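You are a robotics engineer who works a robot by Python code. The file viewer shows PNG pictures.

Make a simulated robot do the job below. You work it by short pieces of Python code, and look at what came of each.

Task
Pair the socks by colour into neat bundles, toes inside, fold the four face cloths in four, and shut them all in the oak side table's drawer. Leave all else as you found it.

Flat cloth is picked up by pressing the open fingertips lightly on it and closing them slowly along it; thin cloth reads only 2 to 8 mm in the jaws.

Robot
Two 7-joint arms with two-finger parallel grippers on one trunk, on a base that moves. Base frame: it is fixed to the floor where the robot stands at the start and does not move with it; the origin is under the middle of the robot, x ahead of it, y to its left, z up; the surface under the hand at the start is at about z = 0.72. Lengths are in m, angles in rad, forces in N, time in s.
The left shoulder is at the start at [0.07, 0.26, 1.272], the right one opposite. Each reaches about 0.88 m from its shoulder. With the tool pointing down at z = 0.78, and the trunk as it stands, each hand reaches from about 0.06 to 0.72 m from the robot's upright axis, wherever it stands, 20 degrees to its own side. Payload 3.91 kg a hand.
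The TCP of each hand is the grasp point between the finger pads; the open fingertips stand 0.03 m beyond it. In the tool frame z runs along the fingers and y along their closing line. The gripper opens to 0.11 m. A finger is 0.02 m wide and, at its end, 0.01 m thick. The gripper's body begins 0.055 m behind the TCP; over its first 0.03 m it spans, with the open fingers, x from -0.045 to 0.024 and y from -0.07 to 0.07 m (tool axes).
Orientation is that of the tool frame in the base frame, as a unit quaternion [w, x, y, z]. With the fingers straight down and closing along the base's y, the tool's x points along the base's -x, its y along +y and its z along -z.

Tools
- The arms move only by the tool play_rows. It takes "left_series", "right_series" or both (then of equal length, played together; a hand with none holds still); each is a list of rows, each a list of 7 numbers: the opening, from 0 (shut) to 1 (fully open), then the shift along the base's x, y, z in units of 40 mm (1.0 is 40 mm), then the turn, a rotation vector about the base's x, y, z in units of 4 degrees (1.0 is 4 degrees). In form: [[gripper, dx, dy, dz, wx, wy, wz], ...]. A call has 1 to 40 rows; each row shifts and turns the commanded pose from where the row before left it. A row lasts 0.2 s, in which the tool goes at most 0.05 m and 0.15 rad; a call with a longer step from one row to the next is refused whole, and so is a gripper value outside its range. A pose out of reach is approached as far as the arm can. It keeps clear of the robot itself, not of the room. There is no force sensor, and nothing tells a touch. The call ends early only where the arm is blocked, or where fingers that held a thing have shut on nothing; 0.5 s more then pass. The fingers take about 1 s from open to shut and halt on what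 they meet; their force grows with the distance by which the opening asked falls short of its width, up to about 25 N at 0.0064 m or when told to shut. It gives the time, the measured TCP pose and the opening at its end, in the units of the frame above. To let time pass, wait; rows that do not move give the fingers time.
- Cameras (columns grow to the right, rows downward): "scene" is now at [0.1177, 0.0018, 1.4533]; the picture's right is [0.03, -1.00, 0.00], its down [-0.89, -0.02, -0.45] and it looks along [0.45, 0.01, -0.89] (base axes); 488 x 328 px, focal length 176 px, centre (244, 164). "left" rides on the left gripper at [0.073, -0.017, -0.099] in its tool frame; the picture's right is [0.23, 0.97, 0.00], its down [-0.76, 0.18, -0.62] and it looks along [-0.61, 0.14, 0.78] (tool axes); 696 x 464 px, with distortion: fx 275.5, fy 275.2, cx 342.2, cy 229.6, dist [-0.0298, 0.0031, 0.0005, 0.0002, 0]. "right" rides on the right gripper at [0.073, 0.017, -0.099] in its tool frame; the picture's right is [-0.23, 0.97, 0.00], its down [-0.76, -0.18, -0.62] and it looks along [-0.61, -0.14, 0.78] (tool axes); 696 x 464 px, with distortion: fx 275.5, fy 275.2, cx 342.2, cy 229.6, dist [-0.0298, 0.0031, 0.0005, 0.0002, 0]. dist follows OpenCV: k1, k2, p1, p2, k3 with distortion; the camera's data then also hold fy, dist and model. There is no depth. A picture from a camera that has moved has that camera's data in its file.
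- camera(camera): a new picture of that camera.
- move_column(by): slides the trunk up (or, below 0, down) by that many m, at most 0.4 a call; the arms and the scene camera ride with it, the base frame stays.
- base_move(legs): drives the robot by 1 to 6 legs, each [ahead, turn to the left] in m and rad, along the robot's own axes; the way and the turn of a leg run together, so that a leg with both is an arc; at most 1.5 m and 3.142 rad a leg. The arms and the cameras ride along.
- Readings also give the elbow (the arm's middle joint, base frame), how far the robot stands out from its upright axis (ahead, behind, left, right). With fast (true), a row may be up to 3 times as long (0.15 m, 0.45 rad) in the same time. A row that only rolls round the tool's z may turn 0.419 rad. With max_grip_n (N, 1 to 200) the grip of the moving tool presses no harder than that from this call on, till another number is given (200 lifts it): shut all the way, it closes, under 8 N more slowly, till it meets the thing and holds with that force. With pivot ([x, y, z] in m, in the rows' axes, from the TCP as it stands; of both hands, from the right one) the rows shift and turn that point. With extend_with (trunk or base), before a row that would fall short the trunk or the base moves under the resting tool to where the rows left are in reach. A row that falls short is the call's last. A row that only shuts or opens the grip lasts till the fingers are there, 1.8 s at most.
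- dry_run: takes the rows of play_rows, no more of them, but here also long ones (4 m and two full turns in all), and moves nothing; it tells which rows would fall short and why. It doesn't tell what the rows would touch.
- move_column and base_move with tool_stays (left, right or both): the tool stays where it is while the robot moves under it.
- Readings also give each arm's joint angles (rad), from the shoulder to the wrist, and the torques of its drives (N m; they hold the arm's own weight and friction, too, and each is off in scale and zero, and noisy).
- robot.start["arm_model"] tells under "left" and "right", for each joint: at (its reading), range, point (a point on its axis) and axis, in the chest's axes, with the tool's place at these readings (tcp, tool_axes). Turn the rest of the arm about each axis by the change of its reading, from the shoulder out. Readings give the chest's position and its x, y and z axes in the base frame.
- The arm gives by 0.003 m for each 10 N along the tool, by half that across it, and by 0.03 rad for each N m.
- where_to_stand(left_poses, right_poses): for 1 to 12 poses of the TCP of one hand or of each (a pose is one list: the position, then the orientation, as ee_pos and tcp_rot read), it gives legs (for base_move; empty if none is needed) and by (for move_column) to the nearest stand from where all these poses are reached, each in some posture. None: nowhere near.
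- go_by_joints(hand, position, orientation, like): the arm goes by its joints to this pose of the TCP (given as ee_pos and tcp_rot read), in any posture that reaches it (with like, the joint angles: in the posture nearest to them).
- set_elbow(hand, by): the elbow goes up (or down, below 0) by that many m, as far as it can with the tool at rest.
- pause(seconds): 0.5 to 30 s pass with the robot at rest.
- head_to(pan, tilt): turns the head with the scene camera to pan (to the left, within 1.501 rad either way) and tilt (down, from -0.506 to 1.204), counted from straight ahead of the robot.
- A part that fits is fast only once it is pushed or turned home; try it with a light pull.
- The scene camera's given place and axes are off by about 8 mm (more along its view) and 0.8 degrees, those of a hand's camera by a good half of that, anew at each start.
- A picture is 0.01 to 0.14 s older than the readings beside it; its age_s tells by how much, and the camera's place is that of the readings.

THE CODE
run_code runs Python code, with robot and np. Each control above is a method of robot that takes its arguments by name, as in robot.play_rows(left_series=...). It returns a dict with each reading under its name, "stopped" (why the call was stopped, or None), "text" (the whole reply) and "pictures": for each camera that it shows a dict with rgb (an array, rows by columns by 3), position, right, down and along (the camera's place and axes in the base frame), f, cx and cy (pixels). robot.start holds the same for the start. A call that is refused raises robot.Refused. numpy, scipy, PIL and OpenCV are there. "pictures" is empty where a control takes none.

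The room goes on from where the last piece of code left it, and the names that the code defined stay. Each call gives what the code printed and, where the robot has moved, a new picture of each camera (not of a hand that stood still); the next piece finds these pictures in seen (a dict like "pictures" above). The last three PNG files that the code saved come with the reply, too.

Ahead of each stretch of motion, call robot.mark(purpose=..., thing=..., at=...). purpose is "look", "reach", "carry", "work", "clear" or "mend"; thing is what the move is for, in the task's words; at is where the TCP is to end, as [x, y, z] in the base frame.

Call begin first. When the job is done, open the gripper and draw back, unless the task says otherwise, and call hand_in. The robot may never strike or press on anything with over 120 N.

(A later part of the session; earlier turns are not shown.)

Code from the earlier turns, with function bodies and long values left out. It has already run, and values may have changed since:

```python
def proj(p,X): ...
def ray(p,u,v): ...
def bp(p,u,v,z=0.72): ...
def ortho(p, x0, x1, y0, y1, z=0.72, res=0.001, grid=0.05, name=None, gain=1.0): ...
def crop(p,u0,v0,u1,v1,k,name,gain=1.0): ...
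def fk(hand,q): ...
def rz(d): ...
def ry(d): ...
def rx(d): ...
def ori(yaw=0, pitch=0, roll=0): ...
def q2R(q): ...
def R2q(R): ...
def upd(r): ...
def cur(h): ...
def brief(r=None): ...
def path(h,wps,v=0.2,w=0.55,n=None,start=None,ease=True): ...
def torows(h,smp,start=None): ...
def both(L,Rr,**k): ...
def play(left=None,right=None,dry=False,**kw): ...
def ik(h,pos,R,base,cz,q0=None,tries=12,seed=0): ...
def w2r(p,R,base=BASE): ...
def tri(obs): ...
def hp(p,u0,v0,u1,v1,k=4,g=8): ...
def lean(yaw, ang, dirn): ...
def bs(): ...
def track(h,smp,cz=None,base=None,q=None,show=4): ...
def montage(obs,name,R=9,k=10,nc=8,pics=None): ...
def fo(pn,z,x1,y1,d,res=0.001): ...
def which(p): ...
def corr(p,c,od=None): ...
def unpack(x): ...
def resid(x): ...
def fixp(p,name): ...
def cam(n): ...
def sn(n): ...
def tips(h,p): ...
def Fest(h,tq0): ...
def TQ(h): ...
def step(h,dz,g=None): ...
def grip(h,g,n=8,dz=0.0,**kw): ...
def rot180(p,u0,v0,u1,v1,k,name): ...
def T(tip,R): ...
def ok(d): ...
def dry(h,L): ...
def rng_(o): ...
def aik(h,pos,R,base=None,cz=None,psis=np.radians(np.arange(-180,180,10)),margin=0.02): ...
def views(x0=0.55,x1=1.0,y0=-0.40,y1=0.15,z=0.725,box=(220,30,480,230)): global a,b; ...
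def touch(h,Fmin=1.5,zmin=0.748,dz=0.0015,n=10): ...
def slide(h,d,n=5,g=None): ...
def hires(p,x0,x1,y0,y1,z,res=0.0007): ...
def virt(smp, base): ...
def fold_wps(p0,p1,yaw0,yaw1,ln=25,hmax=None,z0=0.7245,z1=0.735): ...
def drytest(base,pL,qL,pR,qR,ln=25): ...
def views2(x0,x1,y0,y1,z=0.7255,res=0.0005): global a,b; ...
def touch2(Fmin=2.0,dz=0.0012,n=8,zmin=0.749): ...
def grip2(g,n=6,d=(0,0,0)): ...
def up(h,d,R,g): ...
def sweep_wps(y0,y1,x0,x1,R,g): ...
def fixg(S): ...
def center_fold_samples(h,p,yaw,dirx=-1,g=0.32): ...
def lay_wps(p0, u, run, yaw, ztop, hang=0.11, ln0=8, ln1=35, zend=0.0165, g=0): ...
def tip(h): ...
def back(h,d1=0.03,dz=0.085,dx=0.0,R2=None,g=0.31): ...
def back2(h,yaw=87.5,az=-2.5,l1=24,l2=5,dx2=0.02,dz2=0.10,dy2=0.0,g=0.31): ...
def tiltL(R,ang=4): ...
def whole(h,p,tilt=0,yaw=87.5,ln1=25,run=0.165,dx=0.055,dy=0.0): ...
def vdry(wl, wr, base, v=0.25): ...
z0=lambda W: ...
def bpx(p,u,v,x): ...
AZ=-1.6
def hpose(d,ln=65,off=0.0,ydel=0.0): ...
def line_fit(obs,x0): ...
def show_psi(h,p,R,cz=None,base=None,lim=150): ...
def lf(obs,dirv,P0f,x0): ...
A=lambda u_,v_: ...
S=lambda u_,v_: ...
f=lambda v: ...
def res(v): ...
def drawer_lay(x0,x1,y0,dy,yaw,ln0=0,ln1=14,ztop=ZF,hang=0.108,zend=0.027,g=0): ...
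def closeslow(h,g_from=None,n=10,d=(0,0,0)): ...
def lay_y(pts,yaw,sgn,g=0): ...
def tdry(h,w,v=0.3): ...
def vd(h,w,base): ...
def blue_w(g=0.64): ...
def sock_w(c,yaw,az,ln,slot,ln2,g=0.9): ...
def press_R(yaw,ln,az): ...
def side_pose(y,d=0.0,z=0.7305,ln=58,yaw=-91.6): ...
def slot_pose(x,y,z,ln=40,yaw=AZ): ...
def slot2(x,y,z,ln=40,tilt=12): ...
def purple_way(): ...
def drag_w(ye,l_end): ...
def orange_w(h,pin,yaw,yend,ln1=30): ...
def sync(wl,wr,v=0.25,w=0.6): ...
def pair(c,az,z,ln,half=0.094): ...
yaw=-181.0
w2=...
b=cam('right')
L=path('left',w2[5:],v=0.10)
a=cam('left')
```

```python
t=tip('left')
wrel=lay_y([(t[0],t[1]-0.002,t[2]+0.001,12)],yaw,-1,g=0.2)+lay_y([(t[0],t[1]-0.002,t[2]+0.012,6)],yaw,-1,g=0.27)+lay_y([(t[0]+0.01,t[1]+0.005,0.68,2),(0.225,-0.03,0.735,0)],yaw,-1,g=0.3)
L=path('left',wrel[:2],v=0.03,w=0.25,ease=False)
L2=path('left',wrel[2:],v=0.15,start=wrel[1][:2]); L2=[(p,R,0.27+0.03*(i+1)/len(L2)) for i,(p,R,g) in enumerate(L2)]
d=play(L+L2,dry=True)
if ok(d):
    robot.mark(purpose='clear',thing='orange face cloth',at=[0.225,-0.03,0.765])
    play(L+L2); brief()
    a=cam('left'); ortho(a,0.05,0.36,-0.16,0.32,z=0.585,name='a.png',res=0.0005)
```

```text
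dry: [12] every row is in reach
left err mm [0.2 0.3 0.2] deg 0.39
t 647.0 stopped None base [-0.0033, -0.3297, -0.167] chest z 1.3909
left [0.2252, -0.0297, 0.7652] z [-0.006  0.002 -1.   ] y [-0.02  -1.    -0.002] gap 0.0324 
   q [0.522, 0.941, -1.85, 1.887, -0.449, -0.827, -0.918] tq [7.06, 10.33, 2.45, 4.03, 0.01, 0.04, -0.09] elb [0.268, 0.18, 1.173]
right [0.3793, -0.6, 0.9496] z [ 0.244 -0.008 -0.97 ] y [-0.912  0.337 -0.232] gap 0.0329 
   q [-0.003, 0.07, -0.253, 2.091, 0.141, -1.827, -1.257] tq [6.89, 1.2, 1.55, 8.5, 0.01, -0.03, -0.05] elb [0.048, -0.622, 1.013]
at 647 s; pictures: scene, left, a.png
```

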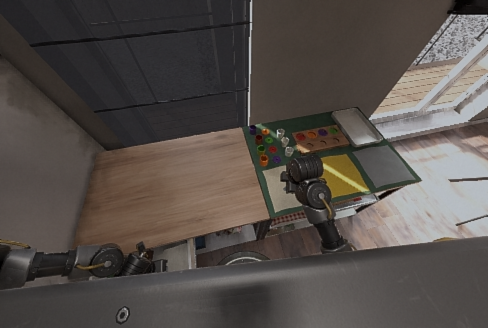

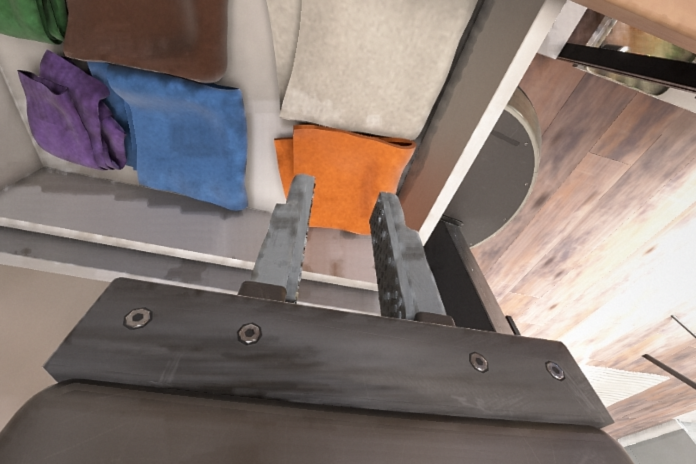

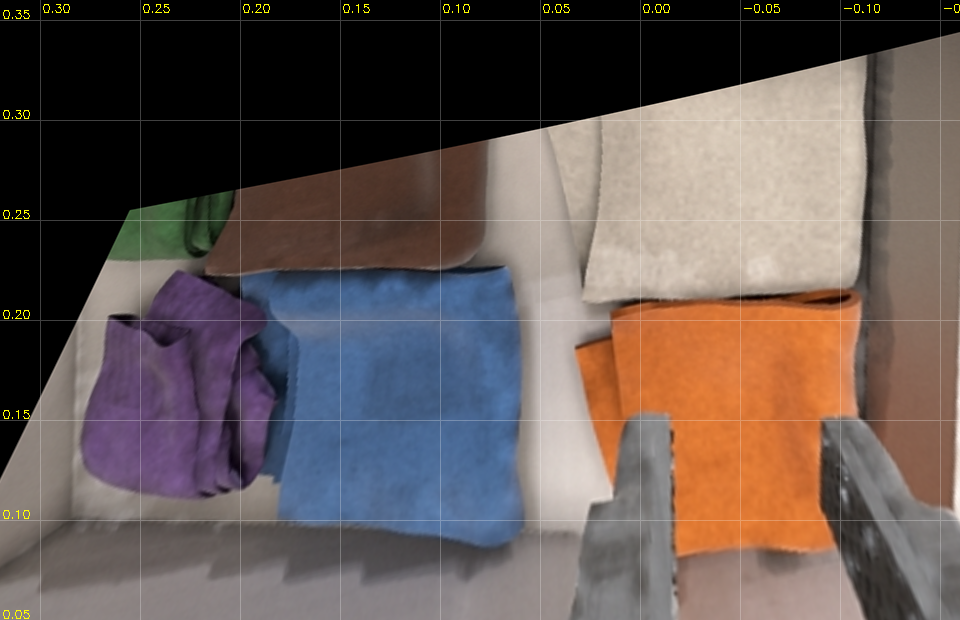

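```python
Rw=ori(-91.6)
wa=[(np.array([0.245,0.0,0.74]),ori(-115),0.48),(np.array([0.252,0.009,0.70]),Rw,0.5),(np.array([0.252,0.009,0.665]),Rw,0.5)]
wb=[(np.array([0.252,0.009,0.612]),Rw,0.5),(np.array([0.252,-0.02,0.72]),Rw,0),(np.array([0.252,-0.05,0.86]),Rw,0),(np.array([0.27,-0.04,0.99]),Rw,0),(np.array([0.42,-0.03,1.0]),Rw,0)]
wc=lay_y([(0.43,-0.07,0.94,5),(0.43,-0.16,0.87,12),(0.43,-0.26,0.80,22),(0.43,-0.36,0.737,30)],-91.6,-1)
tdry('left',wa); tdry('left',wa+wb); tdry('left',wa+wb+wc)
for p,R,g in wa[-1:]+wb+wc: show_psi('left',p,R,lim=180)
```

```text
left 15 every row is in reach
left 36 left hand would fall short: row 30, 31 (row 30: joint 4 at its end (1 is at the shoulder); short by 0.007 m and 0.0 rad; another posture of the arm reaches the last pose; with extend_with the robot looks for a place from which the rows are in reach)
left 23 left hand would fall short: row 15, 23 (row 15: joint 4 at its end (1 is at the shoulder); short by 0.009 m and 0.0 rad; the last pose is in reach with the trunk moved by -0.15 m; with extend_with the robot looks for a place from which the rows are in reach)
[0.252 0.009 0.665] [(-100, 0.52, -0.74, 2.2, [0.3, -0.19, 1.08]), (-80, 0.54, -0.87, 2.6, [0.23, -0.22, 1.06]), (-40, 0.32, -1.06, -2.8, [0.1, -0.19, 1.03]), (-20, 0.16, -1.09, -2.5, [0.06, -0.17, 1.02]), (0, -0.0, -1.1, -2.2, [0.03, -0.14, 1.02]), (20, -0.16, -1.09, -1.9, [0.01, -0.1, 1.02]), (40, -0.32, -1.06, -1.5, [0.0, -0.05, 1.03]), (60, -0.47, -0.98, -1.1, [0.01, 0.01, 1.04]), (80, -0.54, -0.87, -0.7, [0.04, 0.08, 1.06]), (100, -0.52, -0.74, -0.3, [0.09, 0.13, 1.08]), (120, -0.43, -0.63, 0.0, [0.16, 0.16, 1.11]), (140, -0.31, -0.55, 0.4, [0.24, 0.16, 1.13]), (160, -0.16, -0.5, 0.7, [0.3, 0.12, 1.14])]
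[0.252 0.009 0.612] [(-100, 0.41, -0.6, 2.3, [0.28, -0.15, 1.06]), (-80, 0.4, -0.71, 2.7, [0.23, -0.18, 1.04]), (-40, 0.23, -0.87, -2.8, [0.12, -0.17, 1.02]), (-20, 0.11, -0.91, -2.5, [0.09, -0.14, 1.02]), (0, -0.0, -0.91, -2.2, [0.06, -0.12, 1.02]), (20, -0.11, -0.91, -1.9, [0.05, -0.08, 1.02]), (40, -0.23, -0.87, -1.6, [0.04, -0.04, 1.02]), (60, -0.34, -0.81, -1.2, [0.04, 0.01, 1.03]), (80, -0.4, -0.71, -0.8, [0.07, 0.06, 1.04]), (100, -0.41, -0.6, -0.4, [0.11, 0.1, 1.06]), (120, -0.35, -0.49, -0.0, [0.17, 0.12, 1.08]), (140, -0.25, -0.41, 0.3, [0.23, 0.12, 1.09]), (160, -0.13, -0.36, 0.6, [0.28, 0.09, 1.1])]
[ 0.252 -0.02   0.72 ] [(-120, 0.53, -0.76, 1.9, [0.36, -0.19, 1.13]), (-20, 0.21, -1.25, -2.3, [0.01, -0.17, 1.03]), (0, 0.0, -1.26, -2.0, [-0.01, -0.14, 1.03]), (20, -0.21, -1.25, -1.7, [-0.02, -0.1, 1.03]), (40, -0.46, -1.22, -1.3, [-0.02, -0.05, 1.04]), (60, -0.68, -1.13, -0.8, [-0.01, 0.03, 1.05]), (80, -0.74, -1.0, -0.4, [0.04, 0.11, 1.07]), (100, -0.66, -0.87, -0.0, [0.11, 0.16, 1.1]), (100, -0.66, -0.87, -0.0, [0.11, 0.16, 1.1]), (120, -0.53, -0.76, 0.3, [0.2, 0.18, 1.13]), (140, -0.37, -0.69, 0.6, [0.28, 0.16, 1.16]), (160, -0.19, -0.64, 0.9, [0.35, 0.11, 1.17])]
[ 0.252 -0.05   0.86 ] [(-120, 0.93, -0.9, 1.5, [0.41, -0.23, 1.21]), (0, -0.0, -1.67, -1.8, [-0.05, -0.12, 1.05]), (20, 0.65, -1.68, -2.0, [-0.05, -0.02, 1.05]), (40, 1.21, -1.71, -2.1, [0.01, 0.06, 1.06]), (100, -1.25, -0.93, 1.0, [0.24, 0.19, 1.17]), (120, -0.93, -0.9, 1.1, [0.31, 0.18, 1.21]), (140, -0.62, -0.88, 1.2, [0.37, 0.14, 1.24])]
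[ 0.27 -0.04  0.99] []
[ 0.42 -0.03  1.  ] [(-140, 0.68, -0.27, 1.4, [0.47, -0.17, 1.45]), (-120, 1.01, -0.3, 1.5, [0.46, -0.22, 1.39]), (100, -1.35, -0.33, 1.2, [0.36, 0.19, 1.32]), (120, -1.01, -0.3, 1.3, [0.39, 0.17, 1.39])]
[ 0.43  -0.073  0.97 ] [(100, -1.4, -0.4, 1.4, [0.41, 0.13, 1.3]), (120, -1.08, -0.34, 1.4, [0.44, 0.1, 1.36])]
[ 0.43  -0.166  0.899] [(100, -1.4, -0.45, 1.5, [0.45, -0.01, 1.25]), (120, -1.11, -0.33, 1.6, [0.48, -0.04, 1.31])]
[ 0.43  -0.271  0.828] [(0, -1.11, -1.95, 0.0, [0.23, -0.15, 1.04]), (20, -0.11, -1.87, -0.6, [0.23, -0.1, 1.03]), (40, 0.97, -1.93, -1.4, [0.27, -0.11, 1.05]), (100, -1.39, -0.34, 1.5, [0.43, -0.18, 1.2]), (120, -1.17, -0.11, 1.6, [0.44, -0.21, 1.24])]
[ 0.43  -0.375  0.763] []
at 647 s; pictures: scene
```

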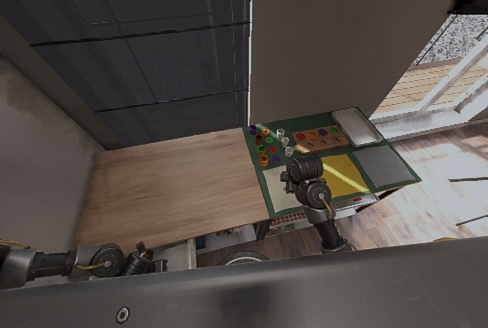

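```python
robot.mark(purpose='mend',thing='white face cloth (uneven fold)',at=[0.252,0.009,0.675])
wa=[(np.array([0.243,0.0,0.745]),ori(-115),0.48),(np.array([0.250,0.009,0.71]),Rw,0.5),(np.array([0.250,0.009,0.68]),Rw,0.5)]
play(path('left',wa,v=0.15,w=0.7)); brief()
a=cam('left'); ortho(a,0.15,0.40,-0.14,0.14,z=0.582,name='a.png',res=0.0003,gain=1.1)
```

```text
left err mm [0.1 0.  0.1] deg 0.29
t 650.5 stopped None base [-0.0033, -0.3297, -0.167] chest z 1.3912
left [0.2501, 0.009, 0.6801] z [ 0.001  0.004 -1.   ] y [ 1.    -0.025  0.001] gap 0.0543 
   q [0.281, 0.864, -1.562, 1.485, -0.349, -0.6, 0.332] tq [5.42, 11.92, 2.45, 3.49, 0.0, -0.12, -0.08] elb [0.224, 0.166, 1.133]
right [0.3794, -0.5999, 0.9497] z [ 0.244 -0.008 -0.97 ] y [-0.912  0.337 -0.232] gap 0.0329 
   q [-0.003, 0.07, -0.253, 2.091, 0.141, -1.827, -1.257] tq [6.21, 0.91, 1.6, 8.22, 0.01, -0.02, -0.07] elb [0.048, -0.622, 1.013]
at 651 s; pictures: scene, left, a.png
```

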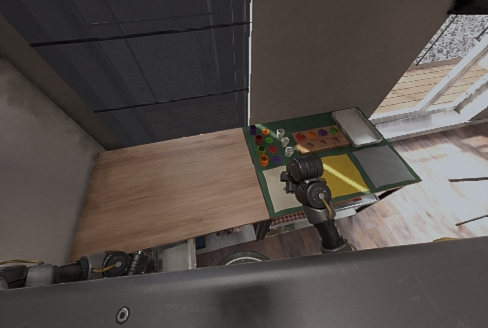

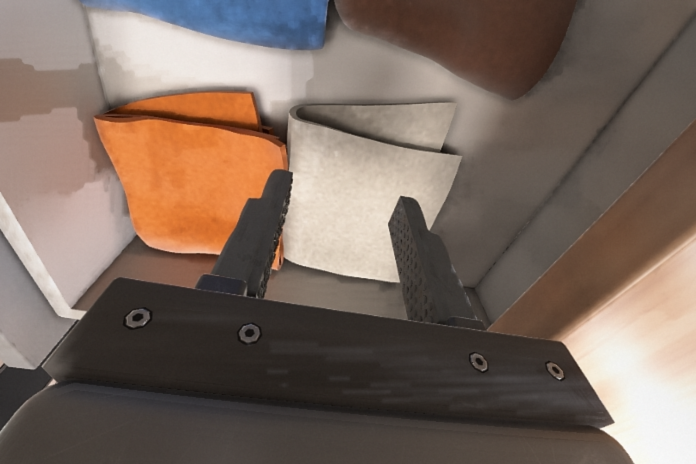

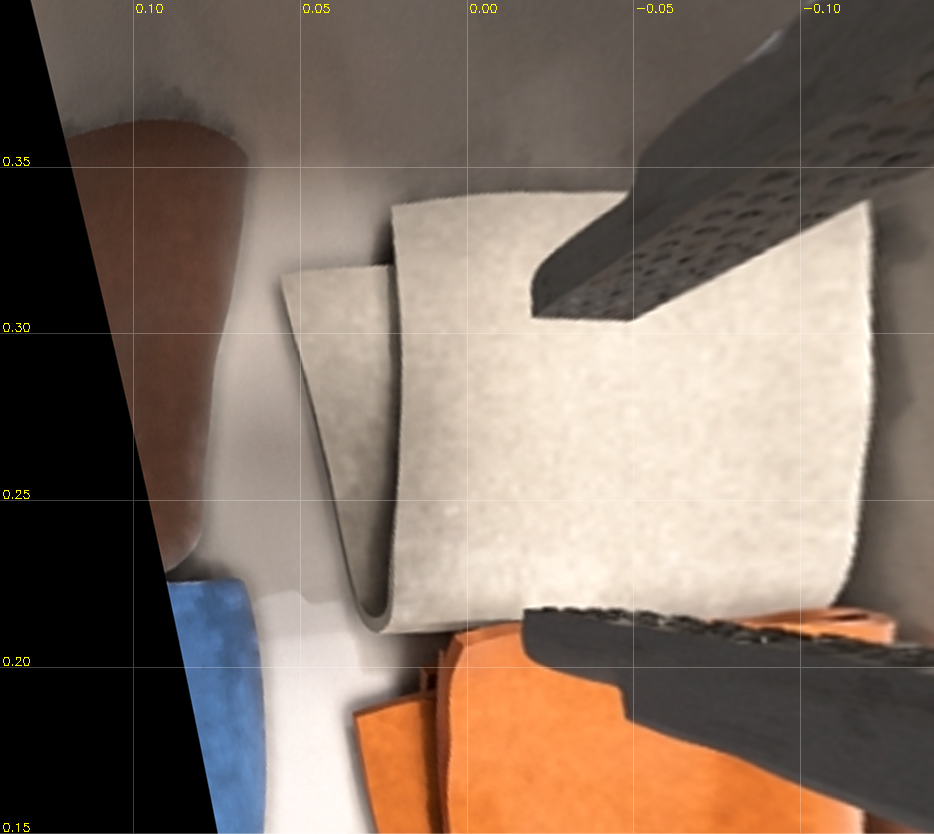

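```python
robot.mark(purpose='mend',thing='white face cloth (uneven fold)',at=[0.252,0.013,0.612])
play(path('left',[(np.array([0.252,0.013,0.621]),Rw,0.52)],v=0.1))
tq0=touch('left',Fmin=2.2,zmin=0.605,dz=0.003,n=5); brief()
```

```text
left err mm [-0.2  0.   0.5] deg 0.29
touch [(np.float64(0.6183), 0.2), (np.float64(0.6148), -0.3), (np.float64(0.6129), 7.5)]
t 654.3 stopped None base [-0.0033, -0.3297, -0.167] chest z 1.3912
left [0.2522, 0.0131, 0.6129] z [ 0.001 -0.007 -1.   ] y [ 1.    -0.025  0.002] gap 0.0572 
   q [0.244, 0.702, -1.566, 1.126, -0.267, -0.407, 0.243] tq [5.09, 9.82, 1.72, 1.35, 0.07, -0.05, -0.07] elb [0.216, 0.12, 1.091]
right [0.3792, -0.6001, 0.9496] z [ 0.244 -0.005 -0.97 ] y [-0.912  0.338 -0.231] gap 0.0329 
   q [-0.003, 0.07, -0.253, 2.091, 0.141, -1.827, -1.257] tq [6.64, 1.02, 1.62, 8.43, 0.05, -0.06, -0.07] elb [0.048, -0.622, 1.013]
at 654 s; pictures: scene, left
```

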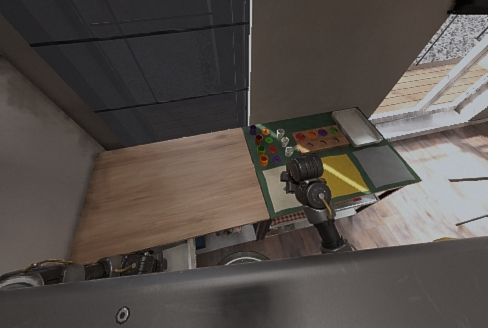

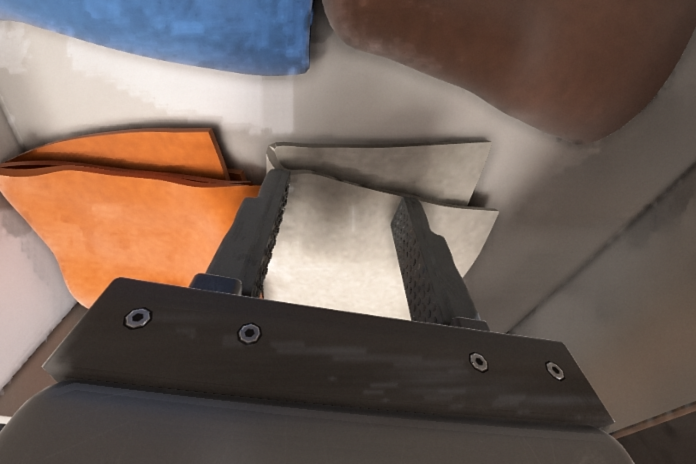

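```python
closeslow('left',n=9,d=(0,0,0.0005)); brief()
```

```text
t 659.2 stopped None base [-0.0033, -0.3297, -0.167] chest z 1.3912
left [0.2521, 0.0134, 0.6132] z [ 0.004 -0.007 -1.   ] y [ 1.    -0.023  0.004] gap 0.0119 
   q [0.243, 0.703, -1.564, 1.129, -0.264, -0.408, 0.241] tq [5.05, 10.12, 1.76, 1.62, -0.06, -0.03, -0.09] elb [0.216, 0.121, 1.0921]
right [0.3793, -0.6, 0.9496] z [ 0.242 -0.007 -0.97 ] y [-0.913  0.337 -0.23 ] gap 0.0329 
   q [-0.003, 0.07, -0.253, 2.091, 0.141, -1.827, -1.257] tq [6.77, 0.96, 1.48, 8.44, -0.02, -0.07, -0.06] elb [0.048, -0.622, 1.013]
at 659 s; pictures: scene, left
```

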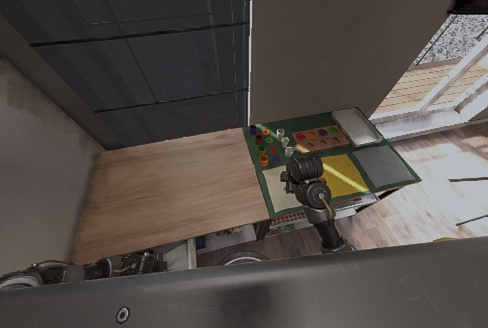

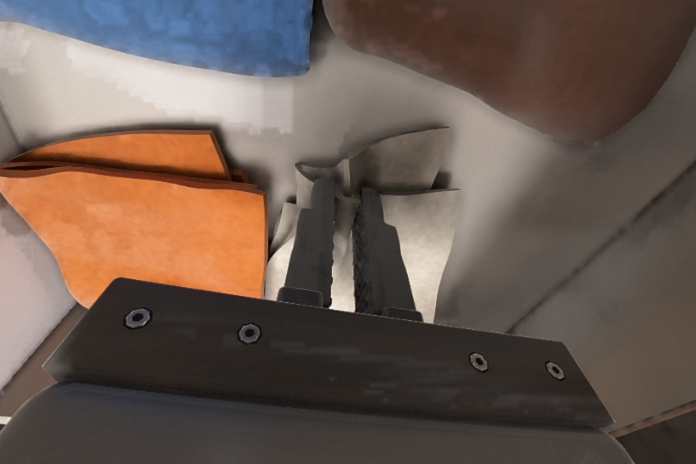

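```python
robot.mark(purpose='mend',thing='white face cloth (uneven fold)',at=[0.25,-0.03,0.72])
wb=[(np.array([0.251,0.005,0.66]),Rw,0),(np.array([0.25,-0.03,0.725]),Rw,0)]
L=path('left',wb,v=0.12); d=play(L,dry=True)
if ok(d):
    play(L); brief()
    a=cam('left'); ortho(a,0.15,0.40,-0.14,0.14,z=0.582,name='a.png',res=0.0003,gain=1.1)
```

```text
dry: [7] every row is in reach
left err mm [-0.9 -0.9 -0.3] deg 0.41
t 661.8 stopped None base [-0.0033, -0.3297, -0.167] chest z 1.3909
left [0.2491, -0.0309, 0.7247] z [-0.003  0.003 -1.   ] y [ 0.999 -0.034 -0.003] gap 0.0119 
   q [0.311, 0.885, -1.518, 1.696, -0.499, -0.761, 0.454] tq [6.1, 10.8, 3.08, 4.0, -0.12, -0.1, -0.02] elb [0.232, 0.171, 1.141]
right [0.3793, -0.5999, 0.9497] z [ 0.242 -0.007 -0.97 ] y [-0.913  0.337 -0.23 ] gap 0.0329 
   q [-0.003, 0.07, -0.253, 2.091, 0.141, -1.827, -1.257] tq [6.67, 0.84, 1.62, 8.55, -0.01, -0.07, -0.04] elb [0.048, -0.622, 1.013]
at 662 s; pictures: scene, left, a.png
```

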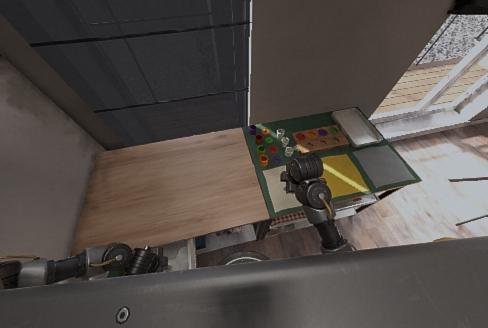

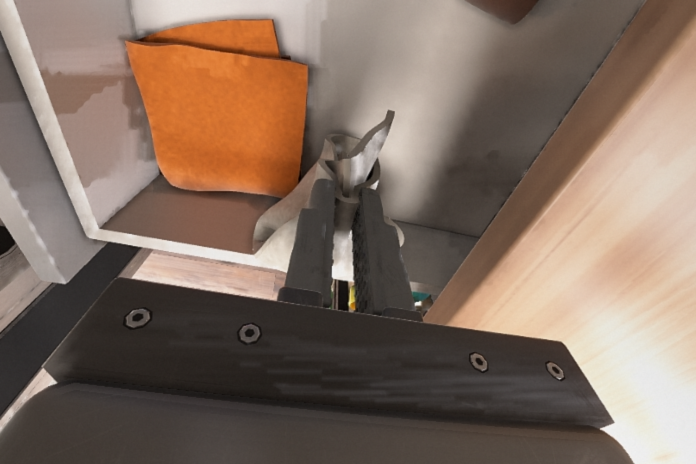

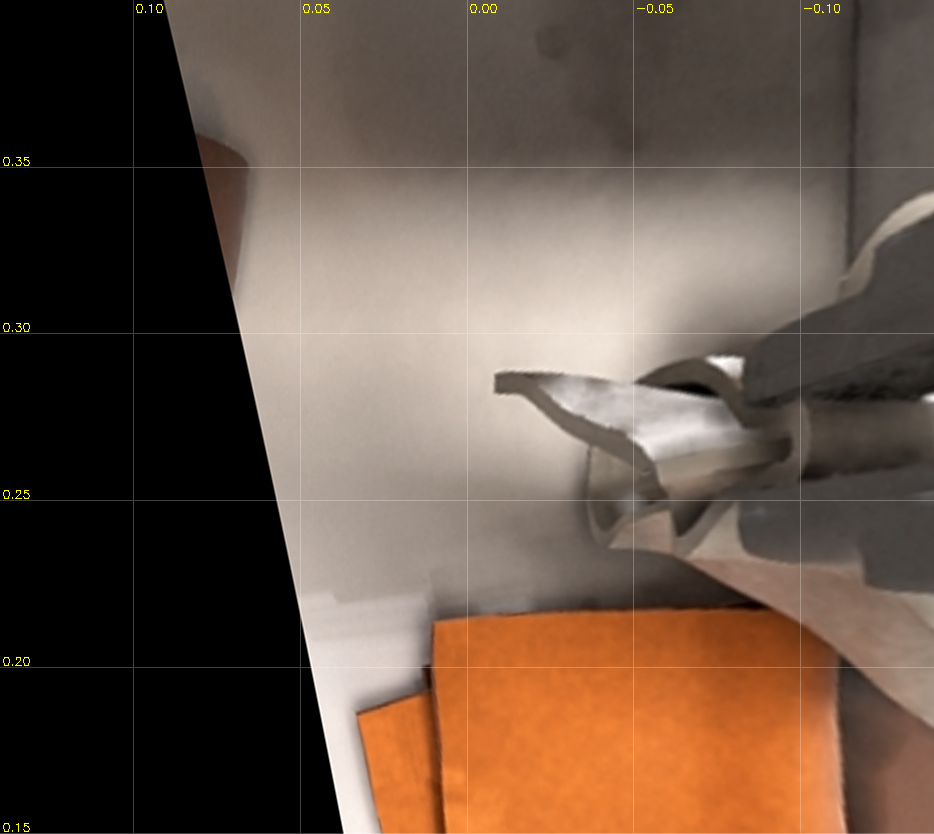

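```python
wb=[(np.array([0.245,-0.07,0.82]),Rw,0),(np.array([0.29,-0.15,0.93]),lean(-91.6,5,AZ),0),(np.array([0.40,-0.25,0.975]),lean(-91.6,8,AZ),0)]
wc=lay_y([(0.43,-0.27,0.91,2),(0.43,-0.20,0.84,6),(0.43,-0.12,0.775,8),(0.43,-0.05,0.738,8)],-91.6,+1)
tdry('left',wb,v=0.2); tdry('left',wb+wc,v=0.2)
for p,R,g in wb+wc: show_psi('left',p,R,lim=180)
```

```text
left 13 every row is in reach
left 23 every row is in reach
[ 0.245 -0.07   0.82 ] [(80, -1.34, -1.05, 0.7, [0.15, 0.16, 1.1]), (100, -1.07, -0.97, 0.9, [0.23, 0.18, 1.14]), (120, -0.8, -0.92, 1.0, [0.31, 0.16, 1.18]), (140, -0.53, -0.88, 1.1, [0.38, 0.11, 1.21])]
[ 0.29 -0.15  0.93] [(-20, -0.39, -1.87, -1.2, [-0.02, -0.12, 1.04]), (0, -0.09, -1.87, -1.2, [-0.01, -0.04, 1.03]), (20, 0.21, -1.87, -1.1, [0.03, 0.02, 1.04]), (40, 0.51, -1.87, -1.1, [0.09, 0.08, 1.05]), (60, 0.81, -1.86, -1.1, [0.15, 0.11, 1.07]), (80, 1.12, -1.85, -1.1, [0.23, 0.12, 1.1]), (100, 1.43, -1.83, -1.0, [0.3, 0.11, 1.12]), (120, -1.16, -0.86, 2.1, [0.46, -0.02, 1.27])]
[ 0.4   -0.25   0.975] [(100, -1.38, -0.52, 1.9, [0.48, -0.05, 1.3]), (120, -1.05, -0.48, 2.0, [0.49, -0.09, 1.37]), (140, -0.73, -0.44, 2.0, [0.48, -0.15, 1.42])]
[ 0.43  -0.269  0.94 ] [(100, -1.2, -0.35, 1.6, [0.47, -0.04, 1.28]), (120, -0.9, -0.26, 1.7, [0.49, -0.08, 1.35]), (140, -0.59, -0.19, 1.8, [0.49, -0.13, 1.4])]
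[ 0.43  -0.197  0.87 ] [(-20, -0.43, -1.81, -1.2, [0.13, -0.16, 1.02]), (0, 0.43, -1.81, -1.6, [0.14, -0.1, 1.01]), (20, 1.17, -1.89, -2.0, [0.19, -0.05, 1.02]), (80, -1.29, -0.59, 1.1, [0.38, 0.06, 1.17]), (100, -1.02, -0.46, 1.2, [0.42, 0.05, 1.23]), (120, -0.75, -0.37, 1.3, [0.46, 0.01, 1.28])]
[ 0.43  -0.116  0.805] [(-120, 0.9, -0.46, 2.0, [0.41, -0.25, 1.23]), (-20, -1.04, -1.64, -1.0, [0.16, -0.14, 1.02]), (60, -1.3, -0.77, 0.4, [0.26, 0.09, 1.09]), (80, -1.1, -0.6, 0.6, [0.31, 0.11, 1.14]), (100, -0.88, -0.45, 0.8, [0.36, 0.12, 1.18]), (120, -0.64, -0.34, 0.9, [0.4, 0.09, 1.23]), (140, -0.38, -0.27, 1.1, [0.44, 0.05, 1.27])]
[ 0.43  -0.046  0.768] [(-120, 0.84, -0.41, 1.9, [0.43, -0.17, 1.2]), (-100, 1.04, -0.57, 2.1, [0.39, -0.2, 1.17]), (-80, 1.2, -0.77, 2.3, [0.34, -0.22, 1.12]), (-60, 1.31, -1.0, 2.5, [0.3, -0.21, 1.08]), (-40, 1.34, -1.25, 2.8, [0.25, -0.18, 1.05]), (-20, 0.93, -1.49, -2.8, [0.18, -0.14, 1.02]), (0, -1.16, -1.43, -0.9, [0.17, -0.06, 1.02]), (20, -1.34, -1.21, -0.4, [0.18, 0.0, 1.03]), (40, -1.3, -0.98, -0.2, [0.2, 0.06, 1.05]), (60, -1.19, -0.76, 0.0, [0.22, 0.1, 1.08]), (80, -1.03, -0.56, 0.2, [0.26, 0.13, 1.12]), (100, -0.83, -0.4, 0.4, [0.31, 0.14, 1.16]), (120, -0.61, -0.27, 0.7, [0.36, 0.13, 1.2]), (140, -0.37, -0.19, 0.9, [0.4, 0.1, 1.24])]
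at 662 s; pictures: scene
```

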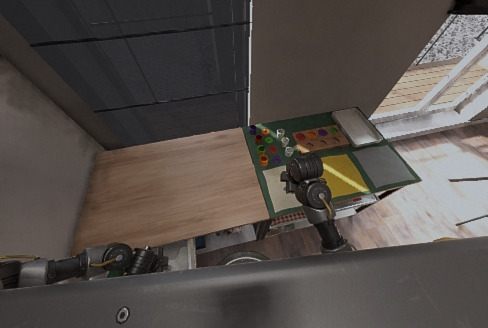

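```python
robot.mark(purpose='mend',thing='white face cloth (uneven fold)',at=[0.43,-0.046,0.768])
play(path('left',wb,v=0.17)); brief()
s=cam('scene'); crop(s,150,150,300,290,6,'s.png',gain=1.5)
b=cam('right'); crop(b,300,120,696,420,2,'b.png')
```

```text
left err mm [ 0.   0.  -0.5] deg 0.38
t 665.3 stopped None base [-0.0033, -0.3297, -0.167] chest z 1.3913
left [0.4, -0.25, 0.9745] z [ 0.142 -0.006 -0.99 ] y [ 0.99  -0.022  0.143] gap 0.0116 
   q [1.454, 0.276, -2.077, 2.121, -1.211, -0.504, 1.958] tq [19.11, 0.47, 5.76, 1.97, -0.26, -0.22, -0.01] elb [0.482, -0.069, 1.333]
right [0.3793, -0.6, 0.9496] z [ 0.242 -0.007 -0.97 ] y [-0.913  0.337 -0.23 ] gap 0.0329 
   q [-0.003, 0.07, -0.253, 2.091, 0.141, -1.827, -1.257] tq [6.6, 0.51, 1.7, 8.15, 0.01, -0.06, -0.05] elb [0.048, -0.622, 1.013]
at 666 s; pictures: scene, left, s.png, b.png
```

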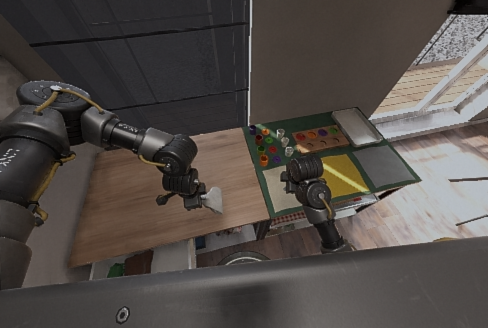

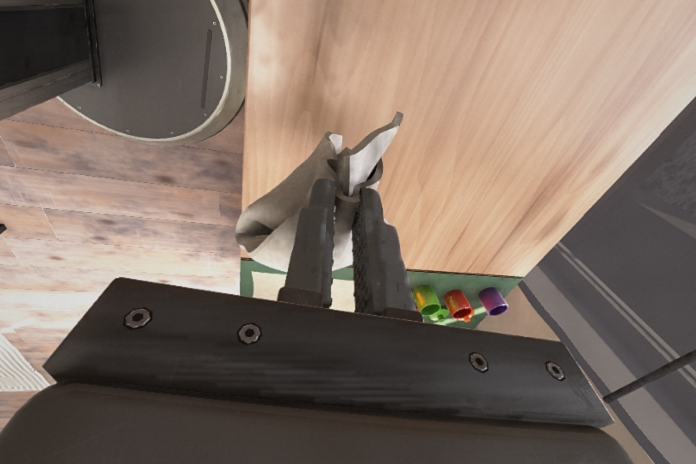

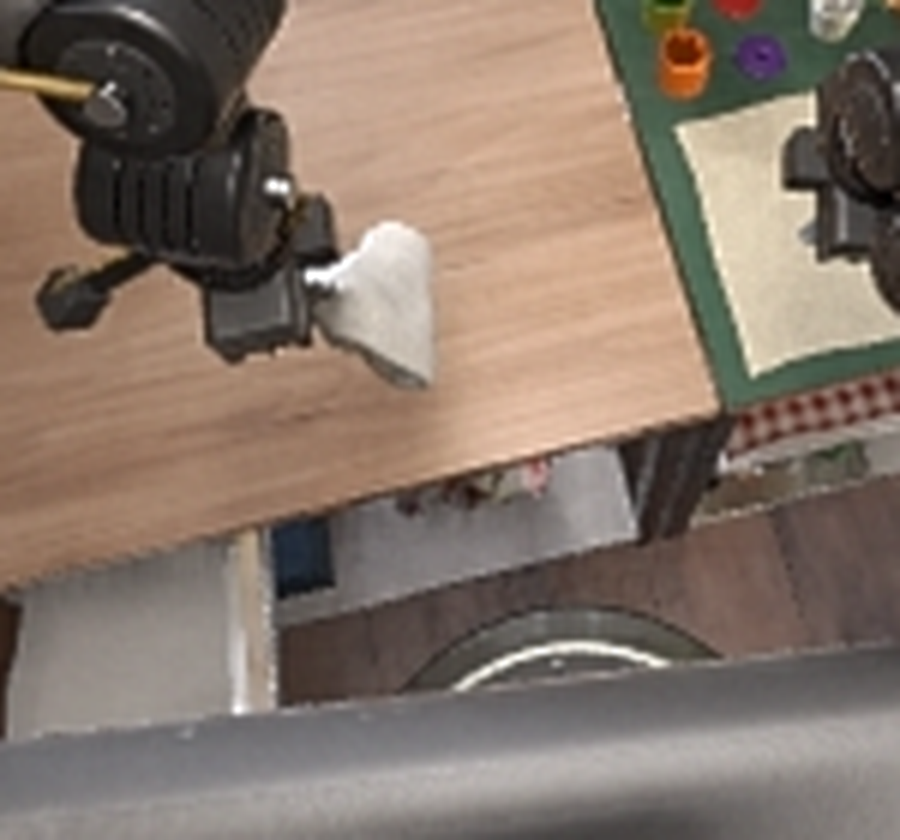

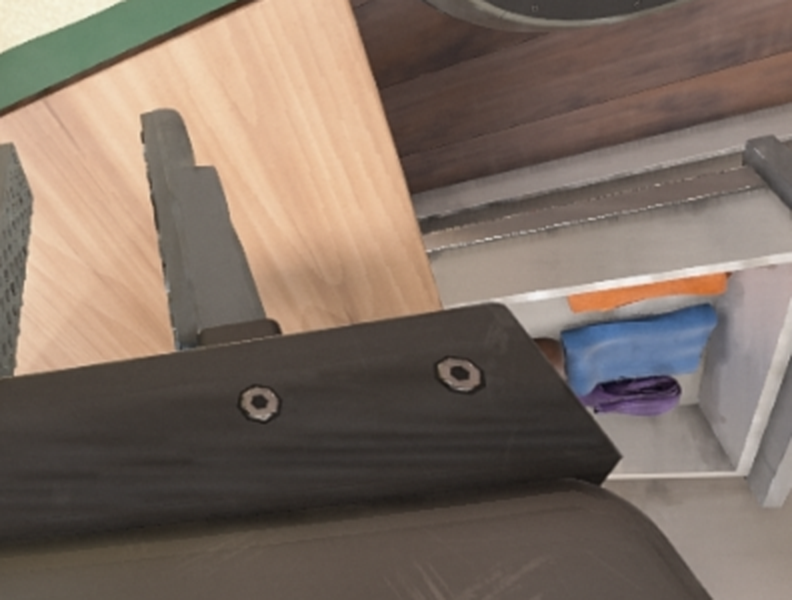

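```python
a=cam('left'); crop(a,220,90,440,310,4,'a.png',gain=1.3)
crop(s,185,175,235,225,16,'s.png',gain=1.5)
```

```text
at 666 s; pictures: a.png, s.png
```

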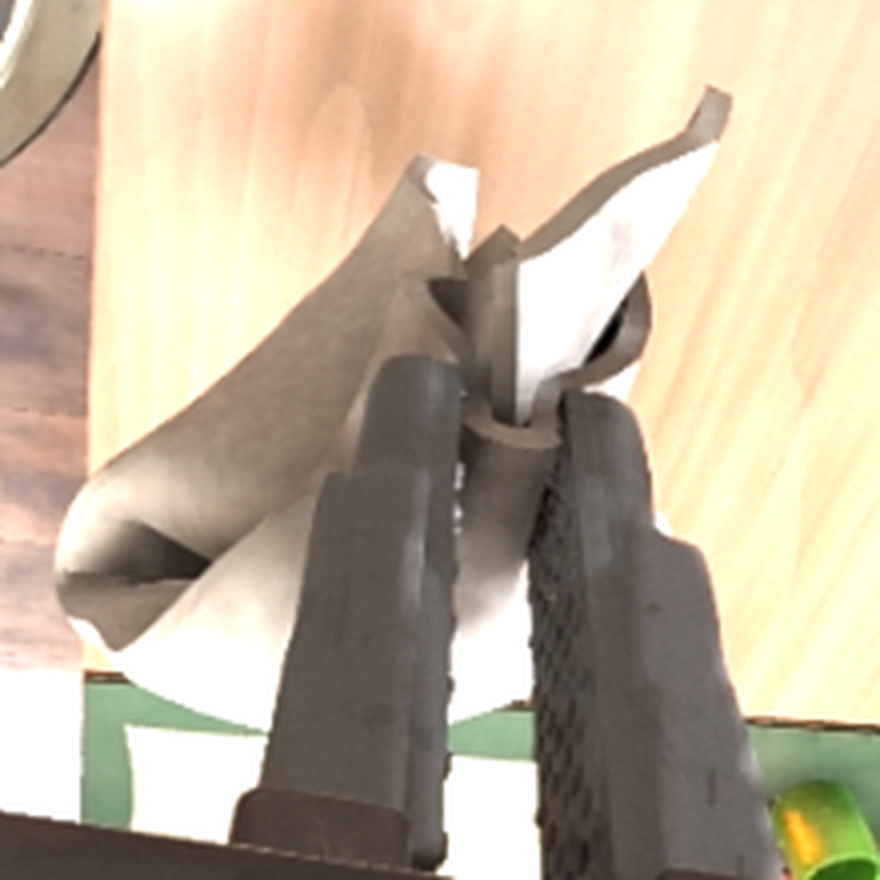

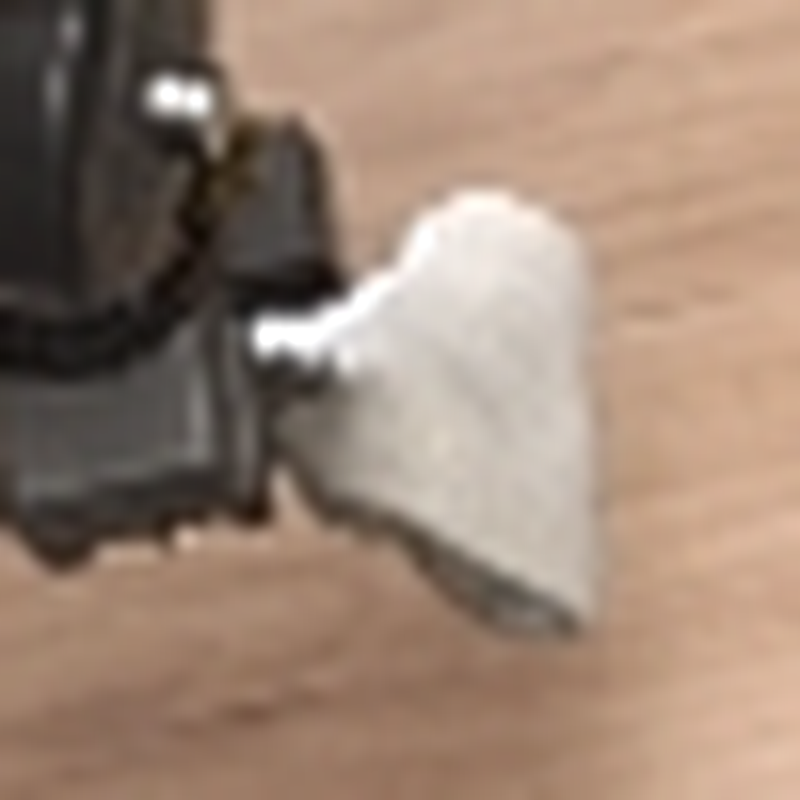

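```python
wc=[(np.array([0.425,-0.17,0.88]),lean(-91.6,3,AZ),0),(np.array([0.435,-0.09,0.80]),Rw,0),(np.array([0.435,-0.04,0.763]),Rw,0)]
L=path('left',wc,v=0.16); d=play(L,dry=True)
if ok(d):
    robot.mark(purpose='mend',thing='white face cloth (uneven fold)',at=[0.435,-0.04,0.763])
    play(L); brief()
    a=cam('left'); crop(a,220,70,480,310,4,'a.png',gain=1.0)
    s=cam('scene'); crop(s,140,160,240,240,9,'s.png',gain=1.5)
```

```text
dry: [12] every row is in reach
left err mm [0.2 0.  1. ] deg 0.28
t 668.7 stopped None base [-0.0033, -0.3297, -0.167] chest z 1.3914
left [0.4352, -0.04, 0.764] z [-0.001  0.004 -1.   ] y [ 1.    -0.03  -0.001] gap 0.0116 
   q [1.04, 0.695, -2.168, 1.457, -0.597, -0.309, 0.869] tq [15.68, 5.66, 3.56, 1.23, -0.25, -0.12, -0.04] elb [0.396, 0.093, 1.221]
right [0.3792, -0.6001, 0.9496] z [ 0.244 -0.005 -0.97 ] y [-0.912  0.338 -0.231] gap 0.0329 
   q [-0.003, 0.07, -0.253, 2.091, 0.141, -1.826, -1.257] tq [6.66, 1.31, 1.47, 8.25, -0.02, -0.03, -0.04] elb [0.048, -0.622, 1.013]
at 669 s; pictures: scene, left, a.png, s.png
```

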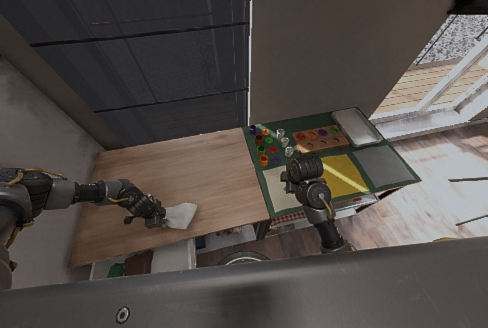

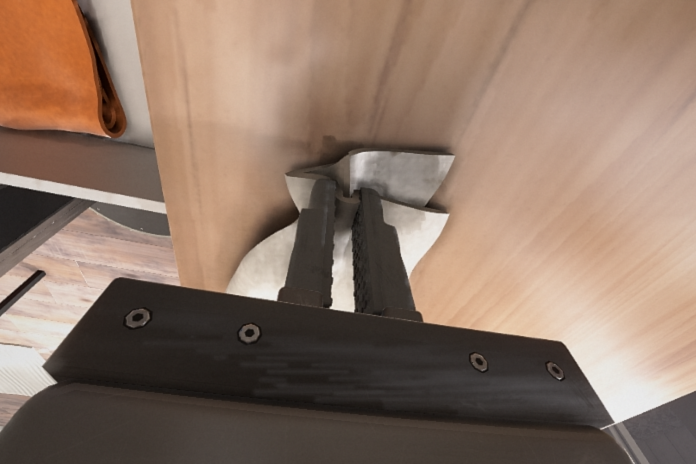

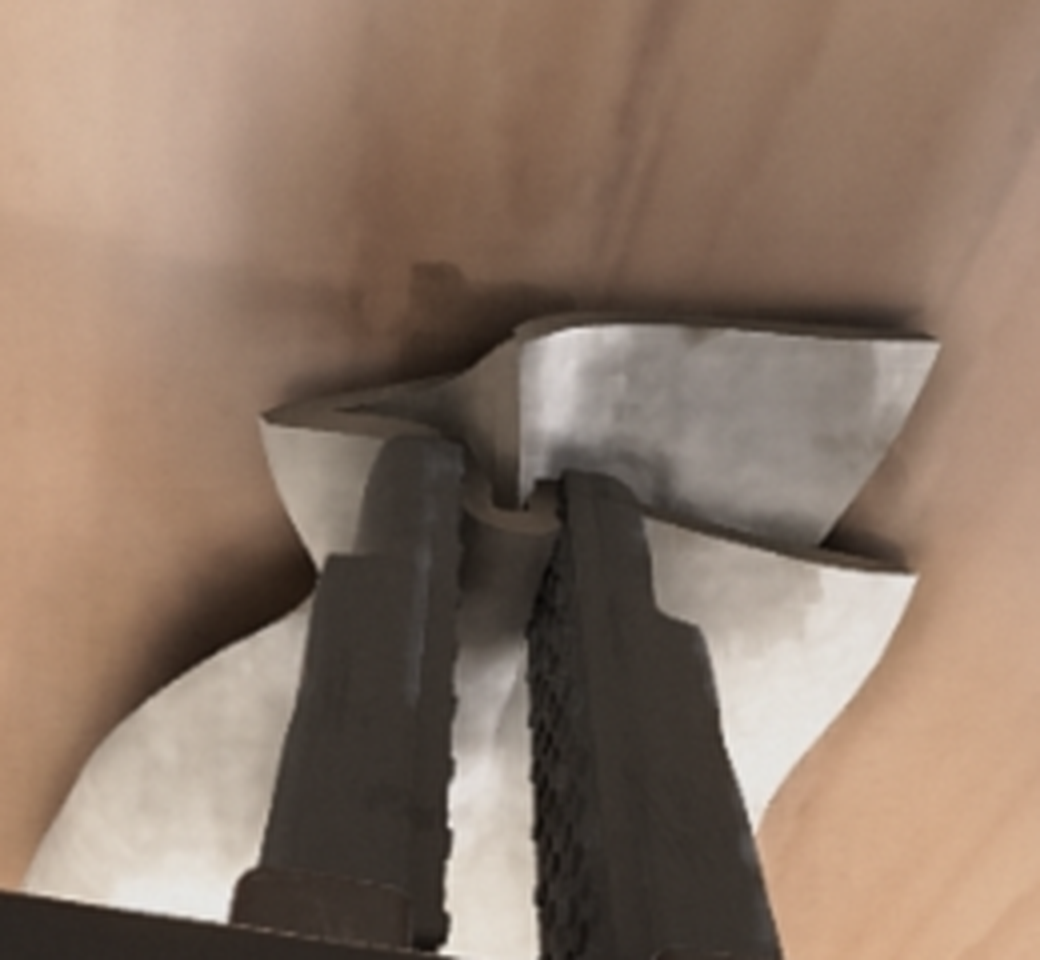

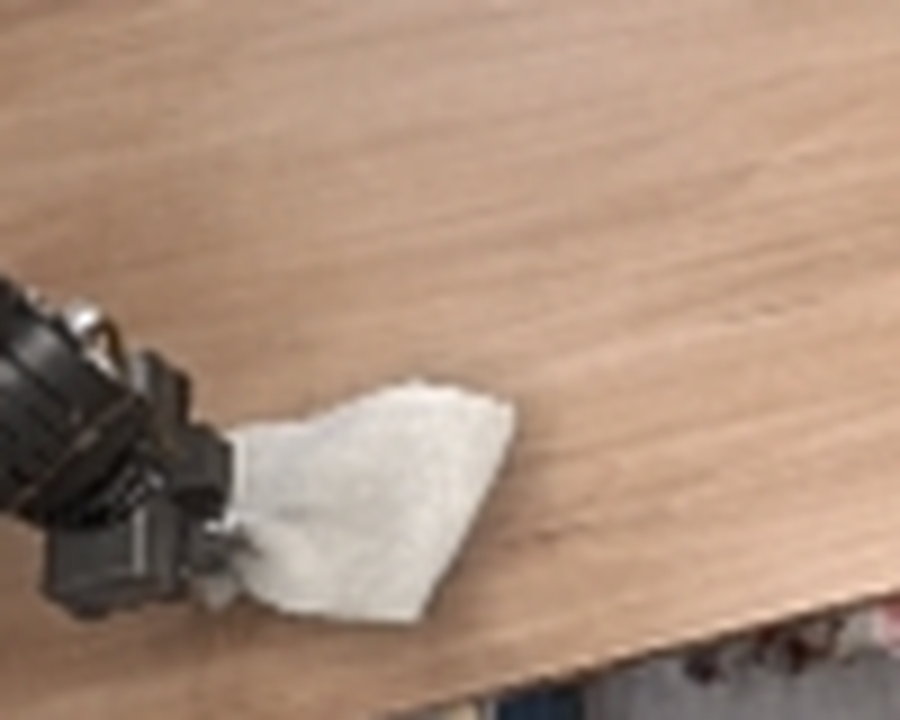

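```python
ortho(s,0.30,0.60,-0.30,0.05,z=0.735,name='a.png',res=0.0005,gain=1.5)
crop(b if False else cam('right'),300,120,696,420,2,'b.png')
```

```text
at 669 s; pictures: a.png, b.png
```

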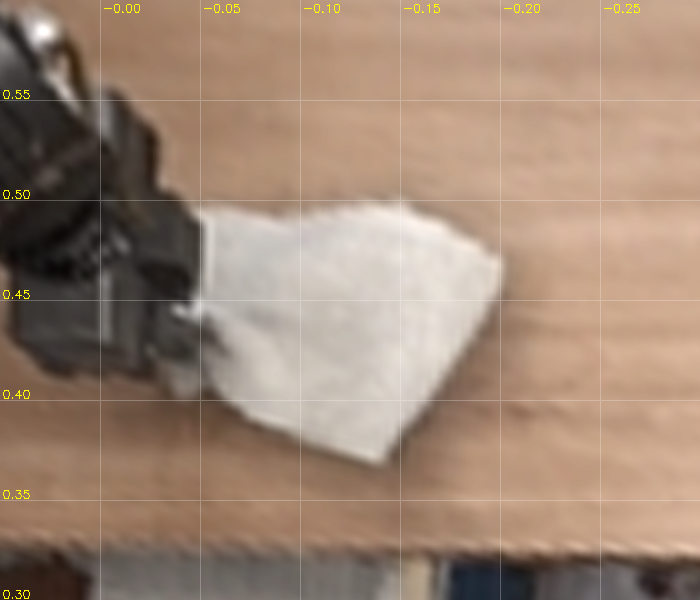

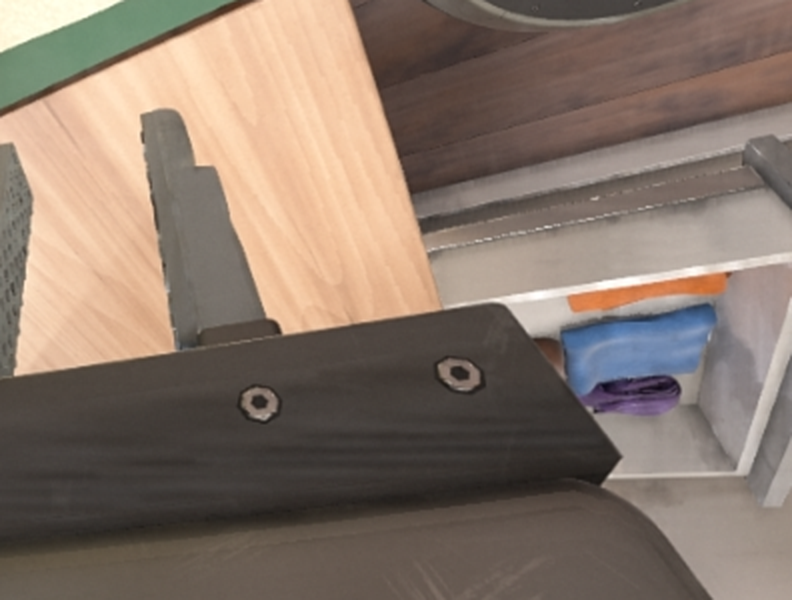

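```python
wl1=lay_y([(0.435,-0.06,0.82,12),(0.435,-0.085,0.91,32),(0.435,-0.09,0.975,45)],-91.6,-1)
wl2=lay_y([(0.435,-0.06,0.935,40),(0.435,0.0,0.89,28),(0.435,0.06,0.82,14),(0.435,0.11,0.765,4),(0.435,0.15,0.735,0)],-91.6,-1)
tdry('left',wl1,v=0.2); tdry('left',wl1+wl2,v=0.2)
for p,R,g in wl1+wl2: show_psi('left',p,R,lim=180)
```

```text
left 9 every row is in reach
left 19 every row is in reach
[ 0.435 -0.066  0.849] [(0, -0.94, -1.83, -0.8, [0.15, -0.08, 1.01]), (20, -0.04, -1.77, -1.3, [0.14, -0.02, 1.02]), (40, 0.93, -1.83, -1.8, [0.18, 0.03, 1.04]), (100, -1.3, -0.6, 1.1, [0.4, 0.09, 1.21]), (120, -1.04, -0.46, 1.3, [0.44, 0.06, 1.26]), (140, -0.77, -0.35, 1.4, [0.47, 0.01, 1.3])]
[ 0.435 -0.101  0.935] []
[ 0.434 -0.111  0.996] [(140, -1.35, 0.08, 1.9, [0.48, -0.18, 1.38])]
[ 0.434 -0.079  0.958] []
[ 0.435 -0.014  0.916] [(120, -1.41, -0.44, 1.5, [0.45, 0.04, 1.3])]
[0.435 0.053 0.849] [(-120, 0.57, -0.34, 1.9, [0.45, -0.19, 1.26]), (-100, 0.82, -0.42, 2.0, [0.41, -0.23, 1.21]), (-80, 1.07, -0.55, 2.2, [0.37, -0.24, 1.16]), (-60, 1.3, -0.7, 2.3, [0.32, -0.22, 1.11]), (0, -1.34, -1.79, -0.8, [0.18, -0.05, 1.02]), (20, -0.29, -1.7, -1.4, [0.12, -0.01, 1.02]), (40, 1.06, -1.74, -2.3, [0.16, 0.05, 1.04]), (100, -1.26, -0.67, 0.8, [0.32, 0.17, 1.21]), (120, -1.02, -0.52, 0.9, [0.37, 0.16, 1.26]), (140, -0.77, -0.41, 1.1, [0.42, 0.12, 1.3])]
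[0.435 0.108 0.795] [(-120, 0.68, -0.28, 1.7, [0.45, -0.07, 1.23]), (-100, 0.89, -0.41, 1.9, [0.43, -0.11, 1.19]), (-80, 1.07, -0.59, 2.1, [0.39, -0.13, 1.14]), (-60, 1.22, -0.8, 2.3, [0.35, -0.13, 1.1]), (-40, 1.31, -1.03, 2.5, [0.3, -0.12, 1.07]), (-20, 1.31, -1.27, 2.8, [0.26, -0.09, 1.04]), (0, 0.92, -1.49, -2.9, [0.19, -0.06, 1.02]), (20, -1.22, -1.39, -0.8, [0.18, 0.04, 1.04]), (40, -1.33, -1.15, -0.4, [0.18, 0.1, 1.07]), (60, -1.27, -0.91, -0.2, [0.2, 0.14, 1.1]), (80, -1.15, -0.68, 0.0, [0.23, 0.18, 1.14]), (100, -0.98, -0.49, 0.2, [0.26, 0.2, 1.19]), (120, -0.78, -0.33, 0.4, [0.31, 0.19, 1.23]), (140, -0.56, -0.22, 0.6, [0.36, 0.17, 1.27])]
[0.435 0.15  0.765] [(-120, 0.72, -0.17, 1.6, [0.43, -0.0, 1.21]), (-100, 0.91, -0.34, 1.9, [0.42, -0.04, 1.17]), (-80, 1.04, -0.55, 2.1, [0.39, -0.06, 1.14]), (-60, 1.12, -0.79, 2.4, [0.36, -0.07, 1.1]), (-40, 1.12, -1.04, 2.6, [0.31, -0.07, 1.07]), (20, -0.94, -1.29, -1.2, [0.18, 0.05, 1.04]), (40, -1.12, -1.04, -0.8, [0.19, 0.1, 1.07]), (60, -1.12, -0.79, -0.5, [0.2, 0.14, 1.1]), (80, -1.04, -0.55, -0.3, [0.22, 0.17, 1.14]), (100, -0.91, -0.34, -0.0, [0.25, 0.19, 1.17]), (120, -0.72, -0.17, 0.2, [0.29, 0.2, 1.21]), (140, -0.5, -0.05, 0.4, [0.33, 0.18, 1.24]), (160, -0.26, 0.02, 0.7, [0.37, 0.16, 1.26])]
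at 669 s; pictures: scene
```

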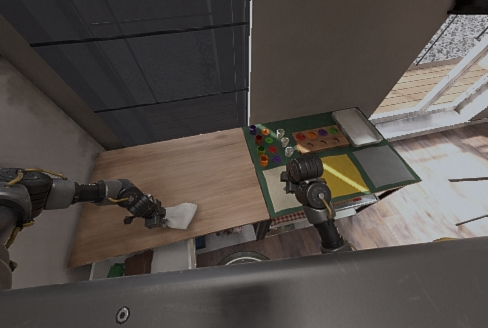

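```python
robot.mark(purpose='mend',thing='white face cloth (uneven fold)',at=[0.434,-0.111,0.996])
play(path('left',wl1,v=0.17)); brief()
a=cam('left'); crop(a,200,0,480,310,3,'a.png',gain=1.0)
s=cam('scene'); crop(s,120,140,240,250,8,'s.png',gain=1.5)
```

```text
left err mm [-0.2  0.1  0.1] deg 0.34
t 671.2 stopped None base [-0.0033, -0.3297, -0.167] chest z 1.3906
left [0.4342, -0.1111, 0.9963] z [ 0.02   0.708 -0.706] y [ 0.999 -0.032 -0.004] gap 0.0116 
   q [1.588, -0.005, -2.498, 1.85, -1.401, 0.068, 1.929] tq [20.71, 0.66, 3.71, 0.51, -1.54, 0.4, -0.1] elb [0.477, -0.167, 1.373]
right [0.3795, -0.5998, 0.9498] z [ 0.244 -0.008 -0.97 ] y [-0.913  0.336 -0.232] gap 0.0329 
   q [-0.002, 0.075, -0.262, 2.093, 0.154, -1.829, -1.26] tq [6.92, 1.51, 1.54, 8.55, 0.11, -0.05, -0.06] elb [0.048, -0.624, 1.013]
at 671 s; pictures: scene, left, a.png, s.png
```

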